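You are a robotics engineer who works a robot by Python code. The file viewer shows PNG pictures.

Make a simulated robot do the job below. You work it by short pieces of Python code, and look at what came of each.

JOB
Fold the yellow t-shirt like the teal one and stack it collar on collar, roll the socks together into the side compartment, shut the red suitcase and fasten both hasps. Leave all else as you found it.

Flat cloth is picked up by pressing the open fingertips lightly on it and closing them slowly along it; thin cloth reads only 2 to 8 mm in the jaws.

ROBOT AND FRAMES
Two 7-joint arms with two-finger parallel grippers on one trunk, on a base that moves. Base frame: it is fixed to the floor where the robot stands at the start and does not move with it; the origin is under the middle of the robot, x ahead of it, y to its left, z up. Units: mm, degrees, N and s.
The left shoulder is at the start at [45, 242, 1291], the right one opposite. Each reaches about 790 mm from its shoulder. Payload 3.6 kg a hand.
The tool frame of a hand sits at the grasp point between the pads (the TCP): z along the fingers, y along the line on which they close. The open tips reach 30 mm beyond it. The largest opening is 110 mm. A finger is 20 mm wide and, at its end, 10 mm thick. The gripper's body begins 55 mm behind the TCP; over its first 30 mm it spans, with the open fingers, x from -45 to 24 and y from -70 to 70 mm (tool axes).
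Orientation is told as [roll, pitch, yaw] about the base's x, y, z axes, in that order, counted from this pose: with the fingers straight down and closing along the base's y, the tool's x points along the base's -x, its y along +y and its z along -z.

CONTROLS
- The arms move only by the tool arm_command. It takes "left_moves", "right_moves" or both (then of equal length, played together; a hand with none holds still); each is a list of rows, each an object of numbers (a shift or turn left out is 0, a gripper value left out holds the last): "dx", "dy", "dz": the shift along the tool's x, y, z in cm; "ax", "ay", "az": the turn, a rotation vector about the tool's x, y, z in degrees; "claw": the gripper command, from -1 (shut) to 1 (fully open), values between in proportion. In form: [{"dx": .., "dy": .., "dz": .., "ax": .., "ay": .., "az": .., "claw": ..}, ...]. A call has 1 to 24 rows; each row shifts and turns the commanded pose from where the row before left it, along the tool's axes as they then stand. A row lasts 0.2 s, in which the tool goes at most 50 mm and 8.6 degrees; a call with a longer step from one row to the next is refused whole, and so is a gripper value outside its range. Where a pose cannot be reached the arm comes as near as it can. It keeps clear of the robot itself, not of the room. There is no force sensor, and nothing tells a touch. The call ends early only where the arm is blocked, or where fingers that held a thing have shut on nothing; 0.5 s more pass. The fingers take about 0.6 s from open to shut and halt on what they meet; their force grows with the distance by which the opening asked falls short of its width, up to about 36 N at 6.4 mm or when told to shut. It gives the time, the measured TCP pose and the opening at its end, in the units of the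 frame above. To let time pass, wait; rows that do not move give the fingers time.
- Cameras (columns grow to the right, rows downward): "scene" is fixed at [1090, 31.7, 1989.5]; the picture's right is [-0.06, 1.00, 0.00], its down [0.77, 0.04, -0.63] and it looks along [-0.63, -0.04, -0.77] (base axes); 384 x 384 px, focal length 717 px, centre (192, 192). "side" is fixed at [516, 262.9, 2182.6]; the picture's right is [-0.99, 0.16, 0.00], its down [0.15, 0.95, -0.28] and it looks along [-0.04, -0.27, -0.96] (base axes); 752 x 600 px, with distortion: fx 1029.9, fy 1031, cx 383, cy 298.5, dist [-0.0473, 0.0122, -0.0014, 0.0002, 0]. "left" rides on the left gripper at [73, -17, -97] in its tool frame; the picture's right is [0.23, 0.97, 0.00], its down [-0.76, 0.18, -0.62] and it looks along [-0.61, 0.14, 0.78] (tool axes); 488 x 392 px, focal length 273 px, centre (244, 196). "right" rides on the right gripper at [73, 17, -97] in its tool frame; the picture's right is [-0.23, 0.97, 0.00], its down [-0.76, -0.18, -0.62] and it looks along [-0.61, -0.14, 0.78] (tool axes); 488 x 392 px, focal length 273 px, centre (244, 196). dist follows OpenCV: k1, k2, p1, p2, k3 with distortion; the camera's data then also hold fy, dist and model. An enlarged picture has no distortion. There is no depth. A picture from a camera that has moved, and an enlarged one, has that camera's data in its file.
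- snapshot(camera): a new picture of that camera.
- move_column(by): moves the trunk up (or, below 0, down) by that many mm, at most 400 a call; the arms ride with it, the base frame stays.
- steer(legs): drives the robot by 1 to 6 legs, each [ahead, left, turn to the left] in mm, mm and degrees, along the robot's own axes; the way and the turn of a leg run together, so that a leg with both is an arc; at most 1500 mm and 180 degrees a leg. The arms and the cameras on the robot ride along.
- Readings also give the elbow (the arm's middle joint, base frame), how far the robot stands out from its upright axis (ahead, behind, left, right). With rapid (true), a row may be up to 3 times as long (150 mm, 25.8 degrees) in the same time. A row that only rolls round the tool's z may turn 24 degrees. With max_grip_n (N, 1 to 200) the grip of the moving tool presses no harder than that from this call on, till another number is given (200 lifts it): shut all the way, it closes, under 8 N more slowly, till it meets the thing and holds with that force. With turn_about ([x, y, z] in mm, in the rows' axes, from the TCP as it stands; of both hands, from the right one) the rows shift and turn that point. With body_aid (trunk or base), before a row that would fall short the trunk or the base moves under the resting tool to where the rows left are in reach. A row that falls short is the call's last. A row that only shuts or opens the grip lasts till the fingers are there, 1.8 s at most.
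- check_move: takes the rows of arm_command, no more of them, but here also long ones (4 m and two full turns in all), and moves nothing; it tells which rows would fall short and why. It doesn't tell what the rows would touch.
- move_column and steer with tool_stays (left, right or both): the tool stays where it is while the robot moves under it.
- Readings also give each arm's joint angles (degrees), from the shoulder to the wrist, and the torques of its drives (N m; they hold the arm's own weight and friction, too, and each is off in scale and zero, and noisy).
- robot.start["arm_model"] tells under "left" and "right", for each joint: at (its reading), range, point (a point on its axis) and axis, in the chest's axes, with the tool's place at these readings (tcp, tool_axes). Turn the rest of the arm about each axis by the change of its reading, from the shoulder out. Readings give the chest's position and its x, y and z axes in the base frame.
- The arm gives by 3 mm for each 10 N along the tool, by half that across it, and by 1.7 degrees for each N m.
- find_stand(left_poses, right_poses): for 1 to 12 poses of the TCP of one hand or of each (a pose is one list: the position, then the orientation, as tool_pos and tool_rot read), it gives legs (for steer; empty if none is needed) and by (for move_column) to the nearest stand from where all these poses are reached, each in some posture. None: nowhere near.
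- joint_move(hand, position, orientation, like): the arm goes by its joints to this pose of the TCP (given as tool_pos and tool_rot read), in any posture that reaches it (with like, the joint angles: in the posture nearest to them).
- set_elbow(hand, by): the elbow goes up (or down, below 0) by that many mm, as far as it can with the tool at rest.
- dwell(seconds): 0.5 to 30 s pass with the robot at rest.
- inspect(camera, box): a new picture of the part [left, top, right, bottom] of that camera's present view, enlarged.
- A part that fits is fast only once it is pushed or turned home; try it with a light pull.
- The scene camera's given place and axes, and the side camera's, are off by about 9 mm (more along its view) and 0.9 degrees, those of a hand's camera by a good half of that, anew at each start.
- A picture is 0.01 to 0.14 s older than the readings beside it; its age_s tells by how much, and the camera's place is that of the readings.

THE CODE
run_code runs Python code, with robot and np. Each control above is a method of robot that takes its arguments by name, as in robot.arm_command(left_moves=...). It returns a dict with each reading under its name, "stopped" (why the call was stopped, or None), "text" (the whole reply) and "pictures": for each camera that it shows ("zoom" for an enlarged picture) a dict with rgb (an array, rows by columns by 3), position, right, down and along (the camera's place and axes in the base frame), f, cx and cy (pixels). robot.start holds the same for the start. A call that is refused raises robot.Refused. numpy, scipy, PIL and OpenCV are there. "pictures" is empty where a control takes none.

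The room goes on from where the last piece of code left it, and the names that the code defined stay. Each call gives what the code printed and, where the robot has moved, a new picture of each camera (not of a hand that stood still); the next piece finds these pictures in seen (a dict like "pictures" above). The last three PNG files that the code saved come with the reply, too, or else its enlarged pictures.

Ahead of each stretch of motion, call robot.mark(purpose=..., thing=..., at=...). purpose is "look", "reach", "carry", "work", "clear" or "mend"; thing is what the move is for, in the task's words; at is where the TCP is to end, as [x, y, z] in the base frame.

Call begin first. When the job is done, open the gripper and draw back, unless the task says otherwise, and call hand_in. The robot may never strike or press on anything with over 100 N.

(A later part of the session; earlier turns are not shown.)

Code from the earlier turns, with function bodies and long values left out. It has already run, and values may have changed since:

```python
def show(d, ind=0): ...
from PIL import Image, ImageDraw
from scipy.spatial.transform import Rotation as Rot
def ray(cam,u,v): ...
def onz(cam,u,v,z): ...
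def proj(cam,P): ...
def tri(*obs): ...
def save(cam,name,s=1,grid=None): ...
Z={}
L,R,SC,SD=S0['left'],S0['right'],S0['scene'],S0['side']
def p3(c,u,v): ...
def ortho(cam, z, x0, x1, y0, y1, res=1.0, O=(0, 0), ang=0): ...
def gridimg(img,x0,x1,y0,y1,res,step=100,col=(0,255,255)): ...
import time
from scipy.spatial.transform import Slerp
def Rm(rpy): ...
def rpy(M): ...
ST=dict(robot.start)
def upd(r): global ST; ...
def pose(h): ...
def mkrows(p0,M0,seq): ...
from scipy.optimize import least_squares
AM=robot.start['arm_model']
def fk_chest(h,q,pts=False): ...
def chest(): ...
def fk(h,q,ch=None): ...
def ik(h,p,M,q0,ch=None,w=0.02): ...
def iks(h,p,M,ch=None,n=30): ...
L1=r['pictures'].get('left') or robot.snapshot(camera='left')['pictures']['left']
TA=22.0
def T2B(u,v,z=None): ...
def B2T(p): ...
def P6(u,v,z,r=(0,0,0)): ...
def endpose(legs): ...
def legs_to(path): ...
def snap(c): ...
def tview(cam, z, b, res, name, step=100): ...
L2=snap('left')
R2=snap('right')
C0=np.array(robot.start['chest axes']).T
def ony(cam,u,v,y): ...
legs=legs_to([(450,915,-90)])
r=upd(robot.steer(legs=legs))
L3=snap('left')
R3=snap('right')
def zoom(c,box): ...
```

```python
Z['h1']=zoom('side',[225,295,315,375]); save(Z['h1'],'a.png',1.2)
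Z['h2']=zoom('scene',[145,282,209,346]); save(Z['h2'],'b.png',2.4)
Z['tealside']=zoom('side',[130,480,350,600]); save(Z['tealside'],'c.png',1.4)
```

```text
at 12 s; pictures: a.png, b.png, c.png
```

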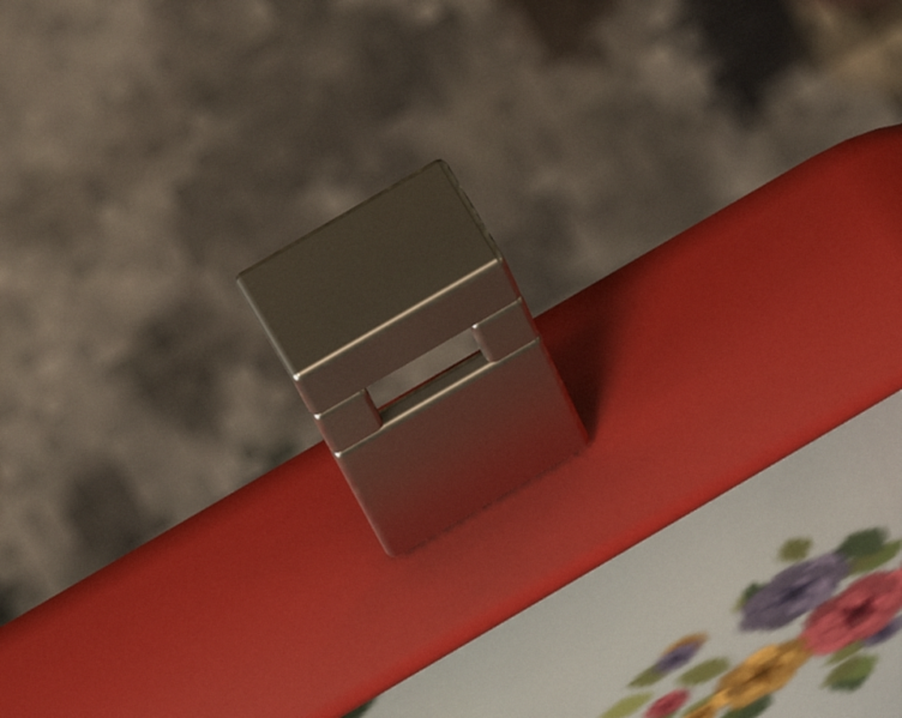

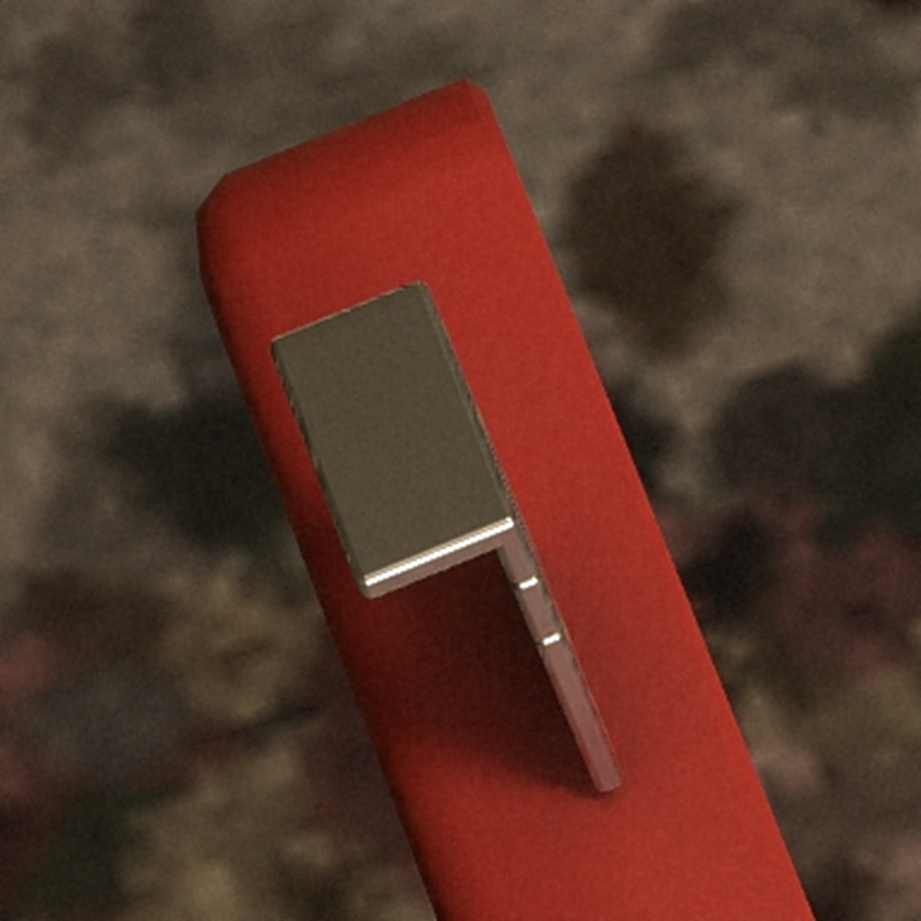

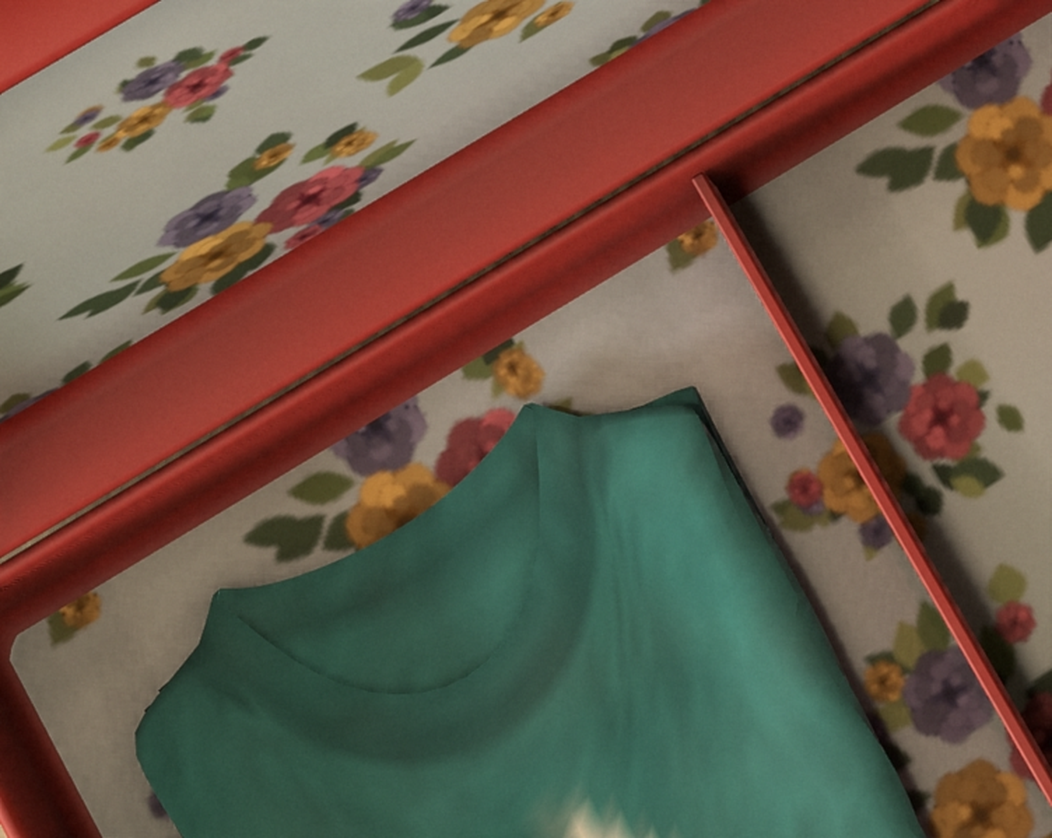

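```python
def crop(cam,box,s):
    im=Image.fromarray((np.clip((cam['rgb']/255.)**0.6,0,1)*255).astype(np.uint8)).crop(box); return im.resize((im.width*s,im.height*s),Image.LANCZOS)
W=Image.new('RGB',(1500,900))
W.paste(crop(R2,(280,0,400,230),4),(0,0)); W.paste(crop(L,(170,0,260,60),5),(490,0)); W.paste(crop(R,(270,0,370,60),5),(490,310)); W.paste(crop(L1,(230,20,350,200),4),(1000,0))
W.save('a.png')
save(L2,'b.png',3); save(R3,'c.png',3)
```

```text
at 12 s; pictures: a.png, b.png, c.png
```

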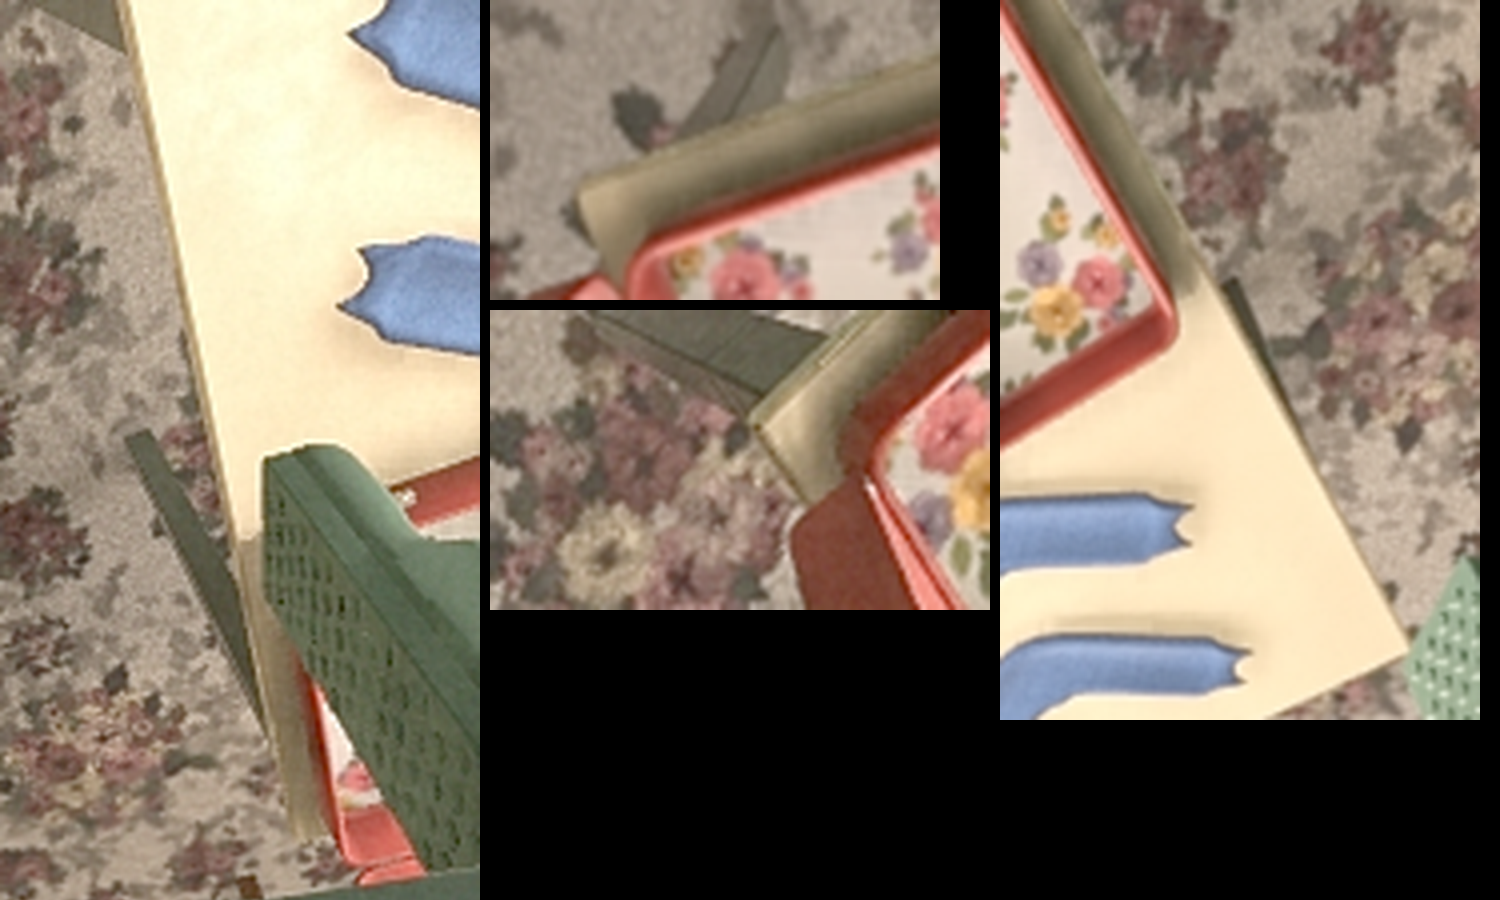

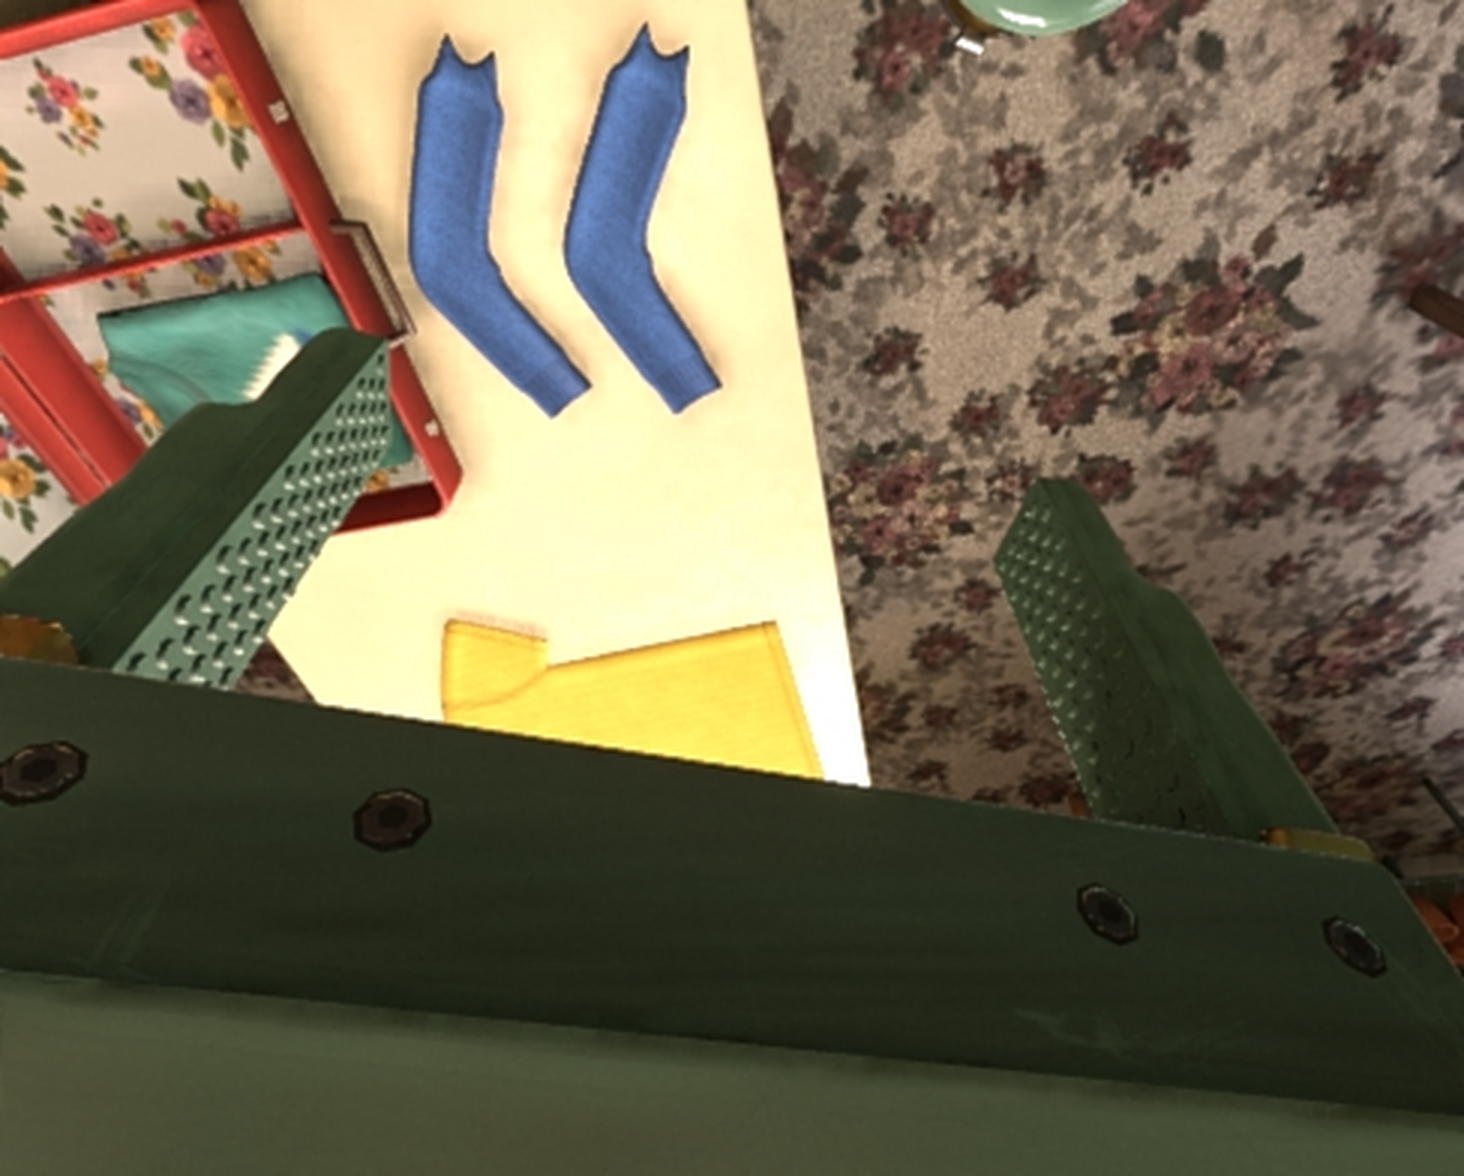

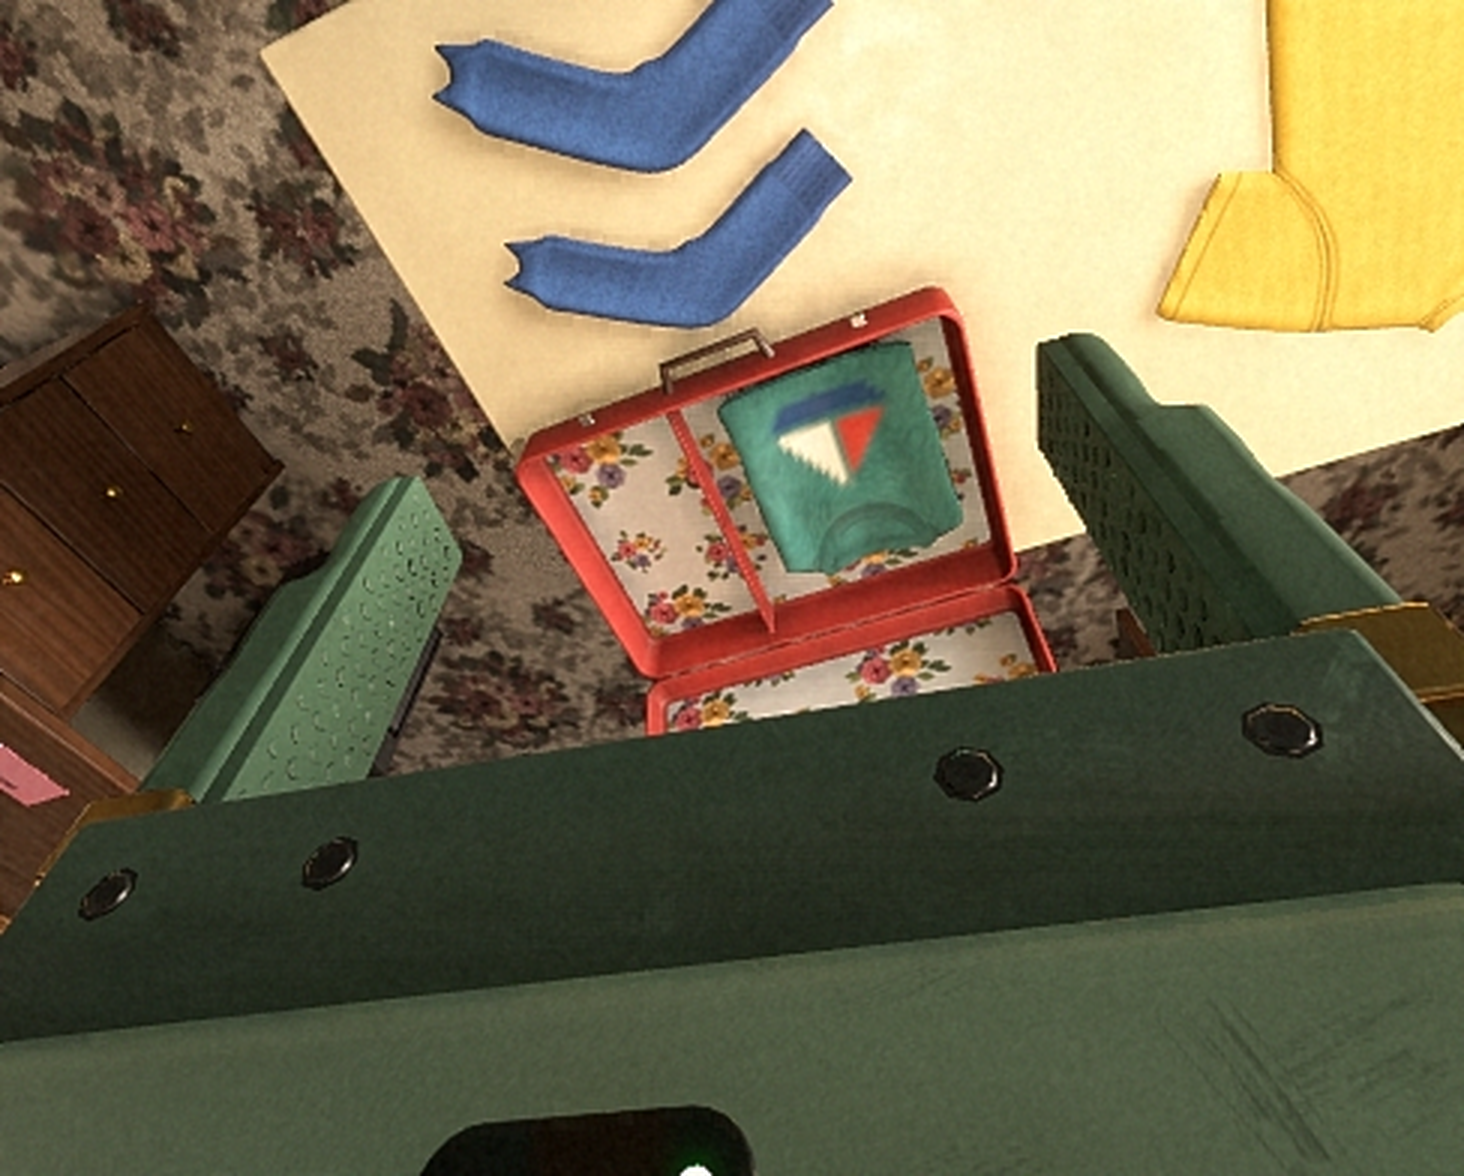

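```python
def pz(c,u,v,s): return (c,(u+.5)/s-.5,(v+.5)/s-.5)
def T(*obs):
    P,e=tri(*obs); return B2T(P).round(1),e
print('cuffA1',T(pz(L,1144,412,3),pz(L1,480,466,2.5),pz(L2,553,418,3)))
print('cuffA2',T(pz(L,1200,379,3),pz(L1,516,484,2.5),pz(L2,593,385,3)))
print('cuffB1',T(pz(L,1276,398,3),pz(L1,523,528,2.5),pz(L2,677,414,3)))
print('cuffB2',T(pz(L,1337,365,3),pz(L1,554,545,2.5),pz(L2,722,385,3)))
print('hem R',T(pz(L,1294,602,3),pz(L2,775,622,3),pz(Z['sh'],778,67,2)))
print('armpit R',T(pz(L2,547,667,3),pz(Z['sh'],328,194,2),pz(L1,247,503,2.5)))
print('toeA R',T(pz(R3,505,284,3),(R2,280+337/4-.4,306/4-.4)))
print('teal sh',T(pz(Z['teal'],343,681,2),pz(R,1197,215,3)),T(pz(L,735,347,3),pz(L2,97,314,3),pz(L1,383,131,2.5)))
print('teal fold',T(pz(L,976,287,3),pz(L1,516,316,2.5),pz(L2,318,275,3)))
print('divider front',T(pz(L,1016,241,3),pz(L1,560,328,2.5),pz(L2,303,226,3)))
print('divider back',T(pz(L,668,340,3),pz(L1,361,63,2.5),pz(Z['teal'],305,783,2)))
print('flower',T(pz(L,945,125,3),pz(L1,611,245,2.5),pz(L2,228,100,3)))
print('stud',T(pz(L2,432,428,3),pz(Z['teal'],513,86,2)),T(pz(L2,280,110,3),pz(R3,587,419,3)))
for n,uv in dict(sh_lo=(343,681),col_lo=(453,689),col_hi=(686,623),sh_hi=(763,560),fold_hi=(637,137),fold_lo=(180,295),neck=(535,520)).items():
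    print(n,B2T(onz(*pz(Z['teal'],*uv,2),772)))
```

```text
cuffA1 (array([359.3, 398.4, 763.2]), [5.9, 5.5, 0.9])
cuffA2 (array([337.5, 442.4, 765.8]), [5.4, 6.2, 2.5])
cuffB1 (array([376.9, 506.7, 763.7]), [6.2, 5.8, 0.9])
cuffB2 (array([357.9, 551.1, 766. ]), [6.4, 6.5, 1.6])
hem R (array([630. , 551.4, 765.2]), [4.9, 0.4, 4.6])
armpit R (array([653.6, 286.1, 754.8]), [1.7, 1.5, 1.3])
toeA R (array([ 79.3, 429. , 754.6]), [0.2, 0.2])
teal sh (array([195.3,  73.6, 756.9]), [0.3, 0.3]) (array([197.5,  71.4, 768.5]), [6.3, 1.1, 5.7])
teal fold (array([201.8, 265.8, 777.1]), [6.7, 5.8, 1.1])
divider front (array([162.4, 289.8, 809.3]), [6.9, 6.4, 1.1])
divider back (array([171.5,  26.9, 770.1]), [0.8, 10.1, 10.9])
flower (array([ 84.1, 259.5, 768.7]), [5.8, 6.0, 1.5])
stud (array([335. , 306.7, 791.8]), [3.2, 3.2]) (array([ 95.4, 306.7, 788.4]), [5.6, 5.6])
sh_lo [198.7  84.4 772. ]
col_lo [240.4  63.7 772. ]
col_hi [339.2  61.7 772. ]
sh_hi [374.8  80.9 772. ]
fold_hi [370.4 269.5 772. ]
fold_lo [201.6 272.1 772. ]
neck [295.3 132.1 772. ]
at 12 s; pictures: none, as the robot has not moved
```

```python
ZT=752.
SH0=np.array([801.5,560.]); SA=3.8
def S2T(s,t):
    c,sn=np.cos(np.radians(SA)),np.sin(np.radians(SA)); return SH0+s*np.array([c,sn])+t*np.array([sn,-c])
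def RZ(a): return Rot.from_euler('z',a,degrees=True).as_matrix()
def TP(u,v,z,yaw,lean=0,az=0,tip=True):
    """pose from table frame: (u,v,z) of the finger tips (or TCP), yaw in the table frame; wrist leans by `lean` toward table bearing az"""
    ax=np.array([-np.sin(np.radians(az+TA)),np.cos(np.radians(az+TA)),0])
    M=Rot.from_rotvec(ax*np.radians(lean)).as_matrix()@Rm([0,0,yaw+TA])
    p=T2B(u,v,z)
    return (p-30*M[:,2] if tip else p),M
def stand(u,v,h,dz):
    Rh=RZ(h+TA); return (np.r_[T2B(u,v),0]+Rh@np.array([26,0,1292+dz]),Rh@C0)
def track(h,poses,q,ch,n=6):
    out=[]; p0,M0=fk(h,q,ch)
    for p,M in poses:
        sl=Slerp([0,1],Rot.from_matrix([M0,M]))
        for a in np.linspace(0,1,n+1)[1:]:
            q,e=ik(h,p0+(p-p0)*a,sl(a).as_matrix(),q,ch,0.05)
        P=[B2T(ch[0]+ch[1]@x) for x in fk_chest(h,q,True)[2]]
        out.append((q,e,P)); p0,M0=p,M
    return out
ch=stand(875,815,-135,-200)
y=-90+SA
Lp=[TP(*S2T(-228,305),ZT+120,y),TP(*S2T(-228,305),ZT,y),TP(*S2T(-88,305),ZT+110,y,20,0),TP(*S2T(30,305),ZT+12,y,40,0)]
Rp=[TP(*S2T(-147,30),ZT+120,y),TP(*S2T(-147,30),ZT,y),TP(*S2T(-88,30),ZT+45,y,15,0),TP(*S2T(-45,30),ZT+12,y,30,0)]
for h,ps in (('left',Lp),('right',Rp)):
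    for q,e,P in track(h,ps,np.array(ST[h+'_joint angles']),ch): print(h,q,round(e,1),'elbow',P[3],'wrist',P[5])
Rp2=[TP(*S2T(-147,30),ZT+120,y+180)]
for m_,q,el in iks('right',*Rp[1],ch)[:6]: print(round(m_),q,B2T(el))
for m_,q,el in iks('right',*TP(*S2T(-147,30),ZT,y+180),ch)[:6]: print('flip',round(m_),q,B2T(el))
```

```text
left [  97.5   22.4  -97.7   54.4  129.4 -104.9  113.5] 0.0 elbow [ 867.5  335.3 1105.2] wrist [ 594.3  240.6 1092. ]
left [ 85.3  19.1 -98.6  47.4 118.5 -90.7 104.4] 0.0 elbow [ 854.6  346.8 1040.7] wrist [594.3 240.5 972. ]
left [ 93.   64.8 -92.7 103.8 113.2 -78.8 109.7] 0.0 elbow [1092.   308.6 1086.6] wrist [ 809.2  249.8 1068.7]
left [  73.7   89.9 -100.6  110.9  116.4  -30.8   57.4] 0.1 elbow [1216.4  373.4 1075.7] wrist [993.  257.7 932.6]
right [ 106.4    2.9 -102.2   99.2 -106.5   91.7 -162.3] 0.0 elbow [ 464.1  727.7 1152.3] wrist [ 656.8  520.3 1092. ]
right [  93.3    0.2 -111.2   94.7 -115.9   81.7 -157.1] 0.0 elbow [ 469.9  714.9 1076.6] wrist [656.8 520.3 972. ]
right [ 102.8  -16.7 -111.4   95.  -118.3   94.8 -146.7] 0.0 elbow [ 549.3  667.6 1125. ] wrist [ 772.6  524.2 1009.5]
right [  78.4  -23.  -104.3   88.7 -164.   133.4 -164.6] 17.5 elbow [ 590.   662.6 1009.6] wrist [846.1 536.6 961.5]
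26 [  66.     3.5  -82.    94.7  103.7 -120.7   79.9] [482.3 749.9 947.4]
18 [  99.8   -2.7 -118.1   94.7 -106.    72.2 -153.9] [ 481.4  705.8 1108.4]
14 [  92.     0.7 -109.8   94.7 -117.8   83.5 -157.9] [ 468.3  716.7 1070.3]
11 [ 113.4  -12.5 -133.1   94.7  -80.8   51.1 -152.5] [ 529.7  686.7 1171.8]
3 [  43.3   -5.   -57.7   94.7  105.3 -160.6   91.7] [561.7 770.6 861.9]
0 [ 42.   -5.8 -56.3  94.7 137.8 164.  124.7] [568.1 771.3 858.4]
flip 21 [  98.5   -2.  -116.7   94.7 -108.1   74.1   25.5] [ 478.5  707.7 1102. ]
flip 18 [  50.1   -1.3  -65.    94.7  103.  -146.3  -93.6] [530.9 765.7 883.9]
flip 9 [  68.     3.7  -84.2   94.7 -155.2  117.7   -0. ] [478.2 747.6 956.4]
flip 6 [ 47.7  -2.4 -62.5  94.7 158.4 150.8 -37.2] [540.9 767.5 875.7]
flip 0 [  63.3    3.   -79.2   94.7 -164.   124.7   -6.5] [488.3 752.9 935.8]
flip 0 [  42.    -5.8  -56.3   94.7  106.4 -164.   -86.7] [568.  771.3 858.4]
at 12 s; pictures: none, as the robot has not moved
```

```python
def segd(a,b,c,d):
    A=a+np.linspace(0,1,9)[:,None]*(b-a); B=c+np.linspace(0,1,9)[:,None]*(d-c)
    return np.linalg.norm(A[:,None]-B[None],axis=2).min()
def caps(h,q):
    p,M,P=fk_chest(h,q,True); cam=p+M@np.array([73,-17 if h=='left' else 17,-97])
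    return [(P[2],P[3],55),(P[3],P[4],50),(P[4],P[5],45),(P[5],P[6],50),(P[6],p-90*M[:,2],42),(p-80*M[:,2]-55*M[:,1],p-80*M[:,2]+55*M[:,1],28),(cam,cam,22),(p-55*M[:,2],p+20*M[:,2],18)]
def chestd(cs):
    m=1e9
    for a,b,r_ in cs[1:]:
        for t in np.linspace(0,1,6):
            x=a+t*(b-a); e=np.hypot(x[0]/140,x[1]/170); d=(1-1/max(e,1e-6))*np.hypot(x[0],x[1])
            if x[2]>80: d=np.hypot(max(d,0),x[2]-80)
            m=min(m,d-r_)
    return m
def armd(cl,cr): return min(segd(a,b,c,d)-r1-r2 for a,b,r1 in cl for c,d,r2 in cr)
def ik2(h,p,M,q0,ch):
    lo,hi=np.array(AM[h]['range']).T; q0=np.clip(q0,lo+.5,hi-.5)
    def f(q):
        a,A=fk(h,q,ch); mg=np.minimum(q-lo,hi-q)
        return np.r_[a-p,3*Rot.from_matrix(A@M.T).as_rotvec(degrees=True),0.01*(q-q0),0.05*np.maximum(0,25-mg)]
    s=least_squares(f,q0,bounds=(lo,hi),max_nfev=25,xtol=1e-4,ftol=1e-4)
    return s.x,np.linalg.norm(s.fun[:6]),np.minimum(s.x-lo,hi-s.x).min()
def evalstand(st,Lp,Rp,ql,qr,verbose=False):
    ch=stand(*st); E=0;Mg=99;Cd=999;Ad=999
    for a,b in zip(Lp,Rp):
        ql,e1,m1=ik2('left',*a,ql,ch); qr,e2,m2=ik2('right',*b,qr,ch)
        cl,cr=caps('left',ql),caps('right',qr); c=min(chestd(cl),chestd(cr)); d=armd(cl,cr)
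        if verbose: print(ql,round(e1,1),qr,round(e2,1),'chest',round(c),'arms',round(d))
        E=max(E,e1,e2);Mg=min(Mg,m1,m2);Cd=min(Cd,c);Ad=min(Ad,d)
    return round(E,1),round(Mg),round(Cd),round(Ad)
ql0=np.array([85,19,-98,50,118,-90,104.]); qr0=np.array([93,10,-105,95,-116,82,-157.])
t0=time.time()
for st in [(875,815,-135,-200),(875,815,-125,-200),(850,815,-120,-200),(830,815,-115,-200),(900,815,-125,-200),(900,815,-130,-200),(850,830,-120,-200),(870,800,-120,-200),(870,800,-120,-150)]:
    print(st,evalstand(st,Lp[1:],Rp[1:],ql0,qr0))
print(time.time()-t0)
```

```text
(875, 815, -135, -200) (np.float64(17.5), 0, 37, 131)
(875, 815, -125, -200) (np.float64(124.8), 0, 42, 68)
(850, 815, -120, -200) (np.float64(115.7), 0, 38, 61)
(830, 815, -115, -200) (np.float64(105.5), 0, 37, 55)
(900, 815, -125, -200) (np.float64(122.4), 0, 50, 75)
(900, 815, -130, -200) (np.float64(133.0), 0, 49, 74)
(850, 830, -120, -200) (np.float64(106.3), 0, 53, 58)
(870, 800, -120, -200) (np.float64(123.6), 0, 28, 72)
(870, 800, -120, -150) (np.float64(110.0), 0, 31, 82)
1.391169786453247
at 12 s; pictures: none, as the robot has not moved
```

```python
_M={}
for h in AM:
    m=AM[h]; ax=np.array(m['axis']); ax/=np.linalg.norm(ax,axis=1)[:,None]
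    Ks=np.array([[[0,-a[2],a[1]],[a[2],0,-a[0]],[-a[1],a[0],0]] for a in ax])
    U,_,Vt=np.linalg.svd(np.array(m['tool_axes']).T)
    _M[h]=(ax,np.array(m['point']),Ks,Ks@Ks,np.array(m['at']),np.array(m['tcp']),U@Vt,*np.array(m['range']).T)
I3=np.eye(3)
def fkj(h,q):
    ax,pt,K,K2,at,tcp,MT,lo,hi=_M[h]; th=np.radians(q-at)
    Rs=I3+np.sin(th)[:,None,None]*K+(1-np.cos(th))[:,None,None]*K2
    Rr=I3;t=np.zeros(3);P=np.zeros((7,3));A=np.zeros((7,3))
    for i in range(7):
        P[i]=Rr@pt[i]+t;A[i]=Rr@ax[i]; t=Rr@(pt[i]-Rs[i]@pt[i])+t; Rr=Rr@Rs[i]
    p=Rr@tcp+t
    return p,Rr@MT,P,np.vstack([np.cross(A,p-P).T,200*A.T])
def rv(E):
    w=np.array([E[2,1]-E[1,2],E[0,2]-E[2,0],E[1,0]-E[0,1]])/2; s=np.linalg.norm(w); c=(np.trace(E)-1)/2
    return w if s<1e-9 else w/s*np.arctan2(s,c)
def ik3(h,p,M,q,ch,it=12,ns=0.15):
    lo,hi=_M[h][7:9]; pc=ch[1].T@(p-ch[0]); Mc=ch[1].T@M; q=np.array(q,float)
    for k in range(it):
        a,A,P,J=fkj(h,q); e=np.r_[pc-a,200*rv(Mc@A.T)]
        w=np.ones(7)
        for _ in range(2):
            Jw=J*w; Jp=Jw.T@np.linalg.inv(Jw@Jw.T+25*np.eye(6)); dq=np.degrees(Jp@e)
            if k<it-3:
                g=ns*(np.maximum(0,30-(q-lo))-np.maximum(0,30-(hi-q)))*w; dq=dq+g-Jp@(Jw@g)
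            hit=((q<=lo+.01)&(dq<0))|((q>=hi-.01)&(dq>0))
            if not hit.any(): break
            w[hit]=0
        dq*=min(1,10/max(np.abs(dq).max(),1e-9)); q=np.clip(q+dq,lo,hi)
    a,A,P,J=fkj(h,q)
    return q,np.linalg.norm(np.r_[pc-a,200*rv(Mc@A.T)]),np.minimum(q-lo,hi-q).min()
def goto_ik(h,p,M,q,ch):
    a,A,_,_=fkj(h,np.array(q,float)); p0=ch[0]+ch[1]@a; M0=ch[1]@A; w=Rot.from_matrix(M@M0.T).as_rotvec()
    n=int(max(np.linalg.norm(p-p0)/50,np.degrees(np.linalg.norm(w))/10))+1; E=0;Mg=99
    for t in np.linspace(0,1,n+1)[1:]:
        q,e,m=ik3(h,p0+(p-p0)*t,Rot.from_rotvec(w*t).as_matrix()@M0,q,ch,it=(7 if t<1 else 16))
    return q,e,m
def caps(h,q):
    p,M,P,_=fkj(h,q); cam=p+M@np.array([73,-17 if h=='left' else 17,-97])
    return [(P[2],P[3],55),(P[3],P[4],50),(P[4],P[5],45),(P[5],P[6],50),(P[6],p-90*M[:,2],42),(p-80*M[:,2]-55*M[:,1],p-80*M[:,2]+55*M[:,1],28),(cam,cam,22),(p-55*M[:,2],p+20*M[:,2],18)]
def evalstand(st,Lp,Rp,ql,qr,verbose=False):
    ch=stand(*st); El=Er=0;Ml=Mr=99;Cd=999;Ad=999
    for a,b in zip(Lp,Rp):
        ql,e1,m1=goto_ik('left',*a,ql,ch); qr,e2,m2=goto_ik('right',*b,qr,ch)
        cl,cr=caps('left',ql),caps('right',qr); c=min(chestd(cl),chestd(cr)); d=armd(cl,cr)
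        if verbose: print(ql.round(),round(e1,1),qr.round(),round(e2,1),'chest',round(c),'arms',round(d))
        El=max(El,e1);Er=max(Er,e2);Ml=min(Ml,m1);Mr=min(Mr,m2);Cd=min(Cd,c);Ad=min(Ad,d)
    return 'err %.0f %.0f margin %.0f %.0f chest %.0f arms %.0f'%(El,Er,Ml,Mr,Cd,Ad)
qL=lambda: np.array(ST['left_joint angles']); qR=lambda: np.array(ST['right_joint angles'])
t0=time.time()
for st in [(875,815,-135,-200),(875,815,-125,-200),(850,815,-120,-200),(830,815,-115,-200),(900,815,-125,-200),(900,815,-130,-200),(850,830,-120,-200),(870,800,-120,-200),(870,800,-120,-150)]:
    print(st,evalstand(st,Lp,Rp,qL(),qR()))
evalstand((875,815,-125,-200),Lp,Rp,qL(),qR(),True)
print(time.time()-t0)
```

```text
(875, 815, -135, -200) err 0 53 margin 33 0 chest 20 arms 131
(875, 815, -125, -200) err 135 0 margin 0 0 chest 42 arms 67
(850, 815, -120, -200) err 15 0 margin 4 0 chest 38 arms 52
(830, 815, -115, -200) err 21 0 margin 12 1 chest 37 arms 79
(900, 815, -125, -200) err 132 0 margin 0 2 chest 50 arms 72
(900, 815, -130, -200) err 144 0 margin 0 0 chest 49 arms 76
(850, 830, -120, -200) err 24 0 margin 14 0 chest 53 arms 76
(870, 800, -120, -200) err 19 0 margin 1 2 chest 28 arms 59
(870, 800, -120, -150) err 30 0 margin 13 2 chest 31 arms 104
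[  94.   -8.  -93.   11.  128. -109.   93.] 0.3 [ 109.   14. -105.  109. -105.   89. -153.] 0.0 chest 119 arms 73
[ 82. -12. -96.   3. 121. -93.  82.] 12.1 [  97.   10. -116.  105. -115.   76. -146.] 0.0 chest 128 arms 67
[  91.    5.  -78.    2.  137. -121.   75.] 104.8 [ 104.   -8. -113.  103. -118.   94. -138.] 0.0 chest 69 arms 70
[  69.   27.  -48.    2.  142. -118.   36.] 134.8 [  91.  -23. -113.   90. -140.  120. -145.] 0.0 chest 42 arms 72
0.5752055644989014
at 12 s; pictures: none, as the robot has not moved
```

```python
Lp=[TP(*S2T(-212,300),ZT+120,y,10,90),TP(*S2T(-212,300),ZT,y),TP(*S2T(-84,300),ZT+100,y,15,0),TP(*S2T(25,300),ZT+12,y,35,0)]
Rp=[TP(*S2T(-150,35),ZT+120,y),TP(*S2T(-150,35),ZT,y),TP(*S2T(-84,35),ZT+45,y,12,-30),TP(*S2T(-35,35),ZT+12,y,28,-30)]
for hd in (-125,-130,-135,-140):
  for u in (840,870,900):
    for dz in (-170,-220):
      st=(u,810,hd,dz); print(st,evalstand(st,Lp,Rp,qL(),qR()))
```

```text
(840, 810, -125, -170) err 0 13 margin 33 0 chest 60 arms 100
(840, 810, -125, -220) err 0 13 margin 35 0 chest 58 arms 100
(870, 810, -125, -170) err 0 0 margin 22 0 chest 71 arms 90
(870, 810, -125, -220) err 0 0 margin 27 0 chest 68 arms 90
(900, 810, -125, -170) err 131 0 margin 0 1 chest 79 arms 63
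(900, 810, -125, -220) err 143 0 margin 0 1 chest 75 arms 54
(840, 810, -130, -170) err 0 31 margin 36 0 chest 49 arms 100
(840, 810, -130, -220) err 0 32 margin 31 0 chest 48 arms 100
(870, 810, -130, -170) err 0 15 margin 36 0 chest 63 arms 100
(870, 810, -130, -220) err 0 14 margin 32 0 chest 60 arms 100
(900, 810, -130, -170) err 0 1 margin 19 0 chest 77 arms 91
(900, 810, -130, -220) err 0 0 margin 30 0 chest 74 arms 90
(840, 810, -135, -170) err 0 49 margin 33 0 chest 37 arms 100
(840, 810, -135, -220) err 0 49 margin 28 0 chest 39 arms 100
(870, 810, -135, -170) err 0 32 margin 33 0 chest 53 arms 100
(870, 810, -135, -220) err 0 33 margin 28 0 chest 52 arms 100
(900, 810, -135, -170) err 0 18 margin 34 0 chest 68 arms 100
(900, 810, -135, -220) err 0 17 margin 29 0 chest 66 arms 100
(840, 810, -140, -170) err 0 66 margin 30 0 chest 25 arms 100
(840, 810, -140, -220) err 0 67 margin 25 0 chest 30 arms 100
(870, 810, -140, -170) err 0 50 margin 30 0 chest 44 arms 100
(870, 810, -140, -220) err 0 50 margin 25 0 chest 43 arms 100
(900, 810, -140, -170) err 0 36 margin 31 0 chest 59 arms 100
(900, 810, -140, -220) err 0 36 margin 26 0 chest 57 arms 100
at 12 s; pictures: none, as the robot has not moved
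```

```python
legs=legs_to([(870,806,-126)]); print(legs)
robot.mark(purpose='reach',thing='yellow t-shirt',at=[float(x) for x in T2B(715,365,1325)])
r=upd(robot.steer(legs=legs)); print(r['text']); print(endpose([]),r['stopped'])
L4=snap('left');R4=snap('right')
tview(L4,ZT,(450,1200,-50,700),0.8,'a.png'); tview(R4,ZT,(-50,900,-100,700),0.8,'b.png')
```

```text
[[-23.5, 443.7, -36.0]]
clock: 15.6
left_tool_pos: [1007.9, 614.7, 1325.4]
left_tool_rot: [0.1, 0.0, -37.9]
left_gripper_width: 110.0
left_joint angles: [133.1, 27.0, -104.3, 87.8, 164.3, -118.5, 164.5]
left_joint torques: [11.15, -0.67, 6.8, -5.88, 0.08, -0.01, 0.03]
left_elbow: [1271.8, 725.0, 1468.8]
right_tool_pos: [748.1, 699.2, 1325.4]
right_tool_rot: [-0.4, 0.4, -112.7]
right_gripper_width: 110.0
right_joint angles: [132.9, 31.1, -101.8, 93.2, -97.9, 121.1, -152.0]
right_joint torques: [13.29, -0.82, 6.26, -4.05, 0.09, 0.01, 0.03]
right_elbow: [560.0, 910.0, 1463.0]
trunk travel left (down, up): [-405.0, 358.0]
robot x, y, heading: [992.3, 1075.6, -104.2]
stands out: [510.0, 320.0, 430.0, 450.0]
chest position: [984.6, 1053.4, 1291.7]
chest axes: [[-0.2415, -0.9679, -0.0703], [0.9702, -0.2421, 0.0005], [-0.0175, -0.0681, 0.9975]]
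(array([871.4, 802.6]), -126.2) None
at 16 s; pictures: scene, right, left, side, a.png, b.png
```

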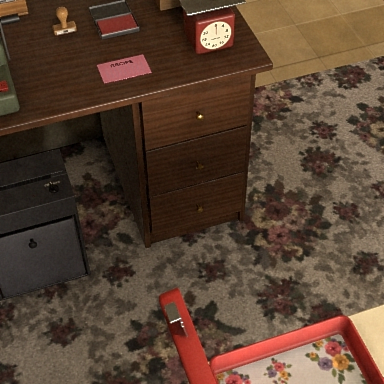

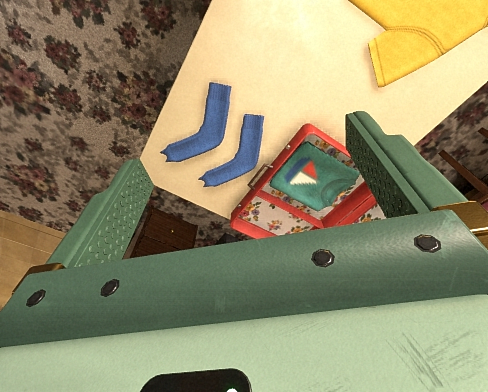

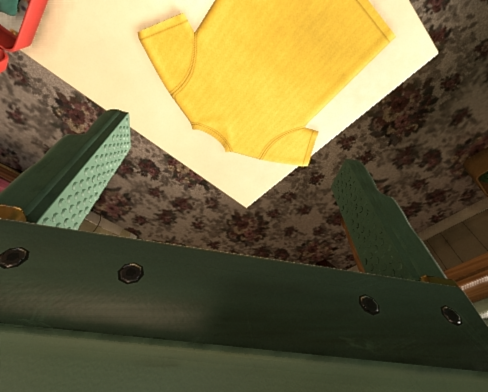

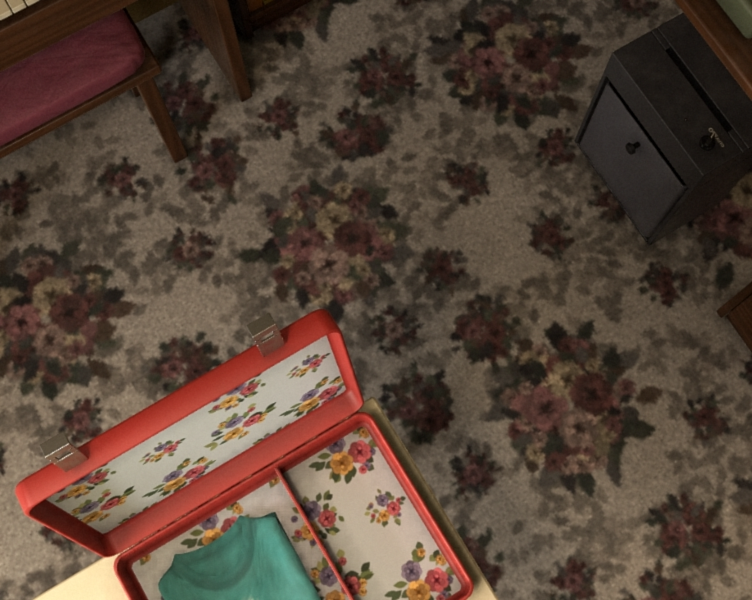

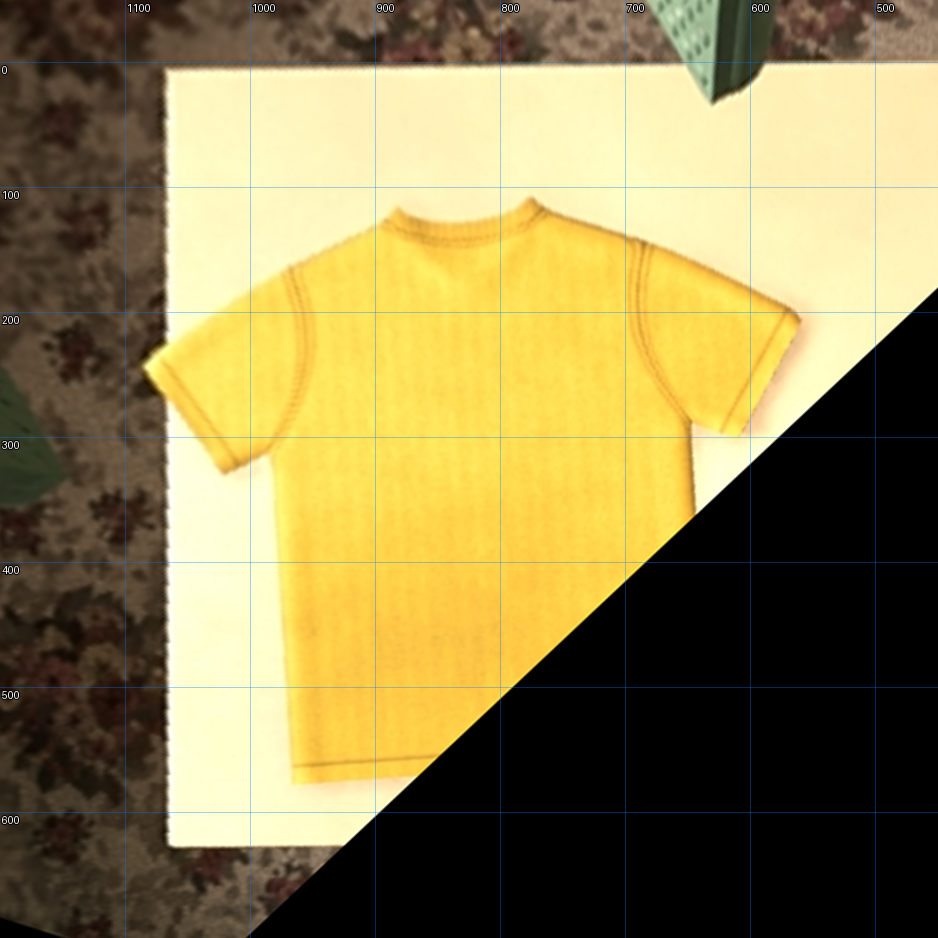

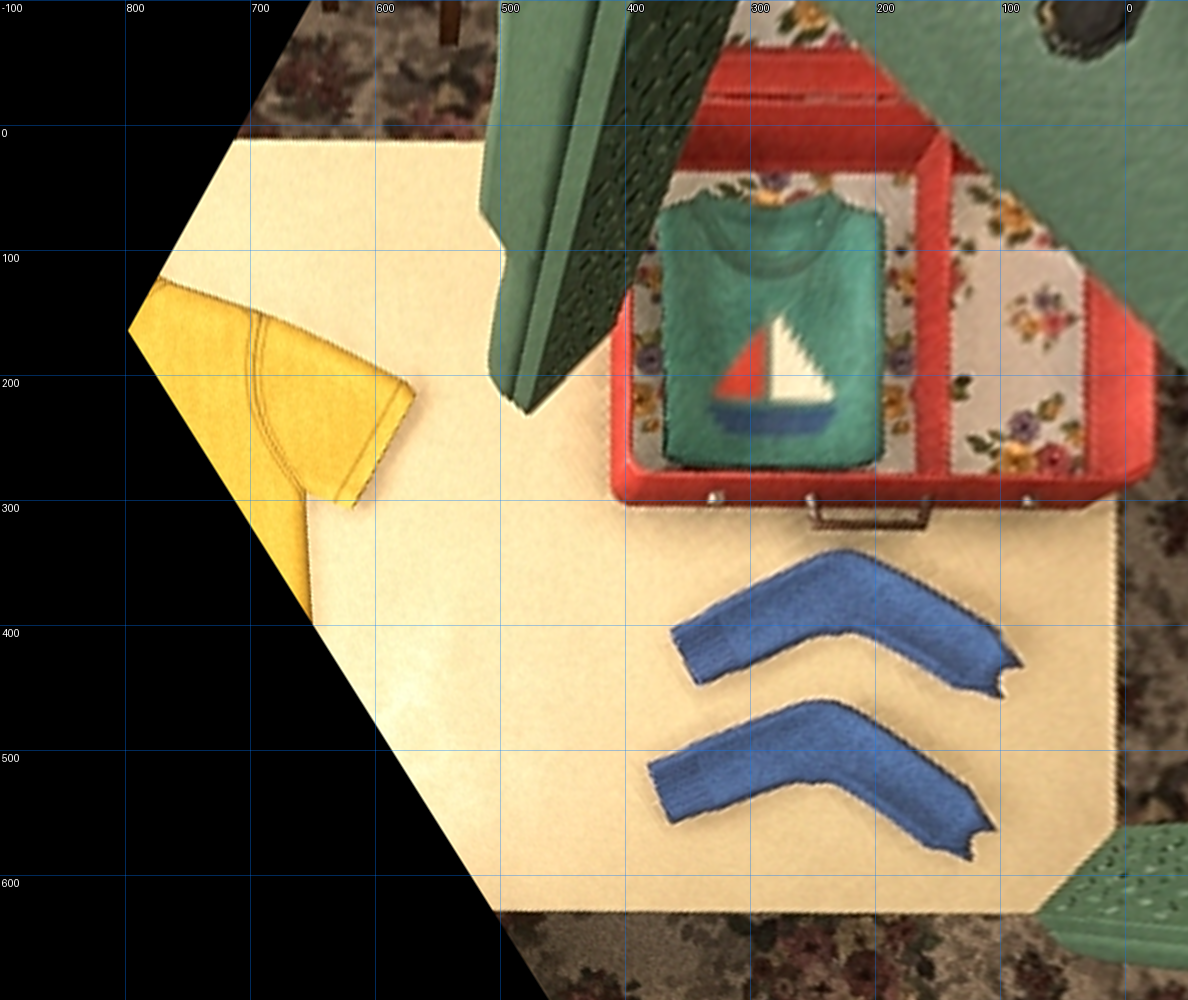

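```python
robot.mark(purpose='reach',thing='yellow t-shirt',at=[1008,615,1145])
r=upd(robot.move_column(by=-180)); print(r['text']); print(r['stopped'])
L5=snap('left');R5=snap('right')
tview(L5,ZT,(450,1200,-50,700),0.8,'a.png'); tview(R5,ZT,(-50,900,-100,700),0.8,'b.png')
```

```text
clock: 18.4
left_tool_pos: [999.6, 579.7, 1104.9]
left_tool_rot: [5.0, 2.1, -37.8]
left_gripper_width: 110.0
left_joint angles: [132.6, 29.5, -97.0, 92.8, 163.9, -123.2, 172.8]
left_joint torques: [10.7, -0.91, 7.41, -4.03, 0.03, 0.12, 0.03]
left_elbow: [1266.0, 651.0, 1248.1]
right_tool_pos: [749.4, 700.1, 1146.9]
right_tool_rot: [-0.4, 0.1, -112.7]
right_gripper_width: 110.0
right_joint angles: [141.9, 35.8, -95.3, 105.2, -97.3, 122.9, -143.3]
right_joint torques: [11.54, -1.35, 5.63, -4.17, 0.02, -0.05, 0.06]
right_elbow: [528.0, 874.2, 1277.0]
trunk travel left (down, up): [-225.0, 538.0]
robot x, y, heading: [992.4, 1075.7, -104.2]
stands out: [550.0, 320.0, 440.0, 460.0]
chest position: [972.5, 1001.3, 1112.9]
chest axes: [[-0.2361, -0.9462, -0.2215], [0.9703, -0.2421, -0.0001], [-0.0535, -0.2149, 0.9752]]
the left hand was carried 36.0 mm aside
None
at 18 s; pictures: scene, right, left, side, a.png, b.png
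```

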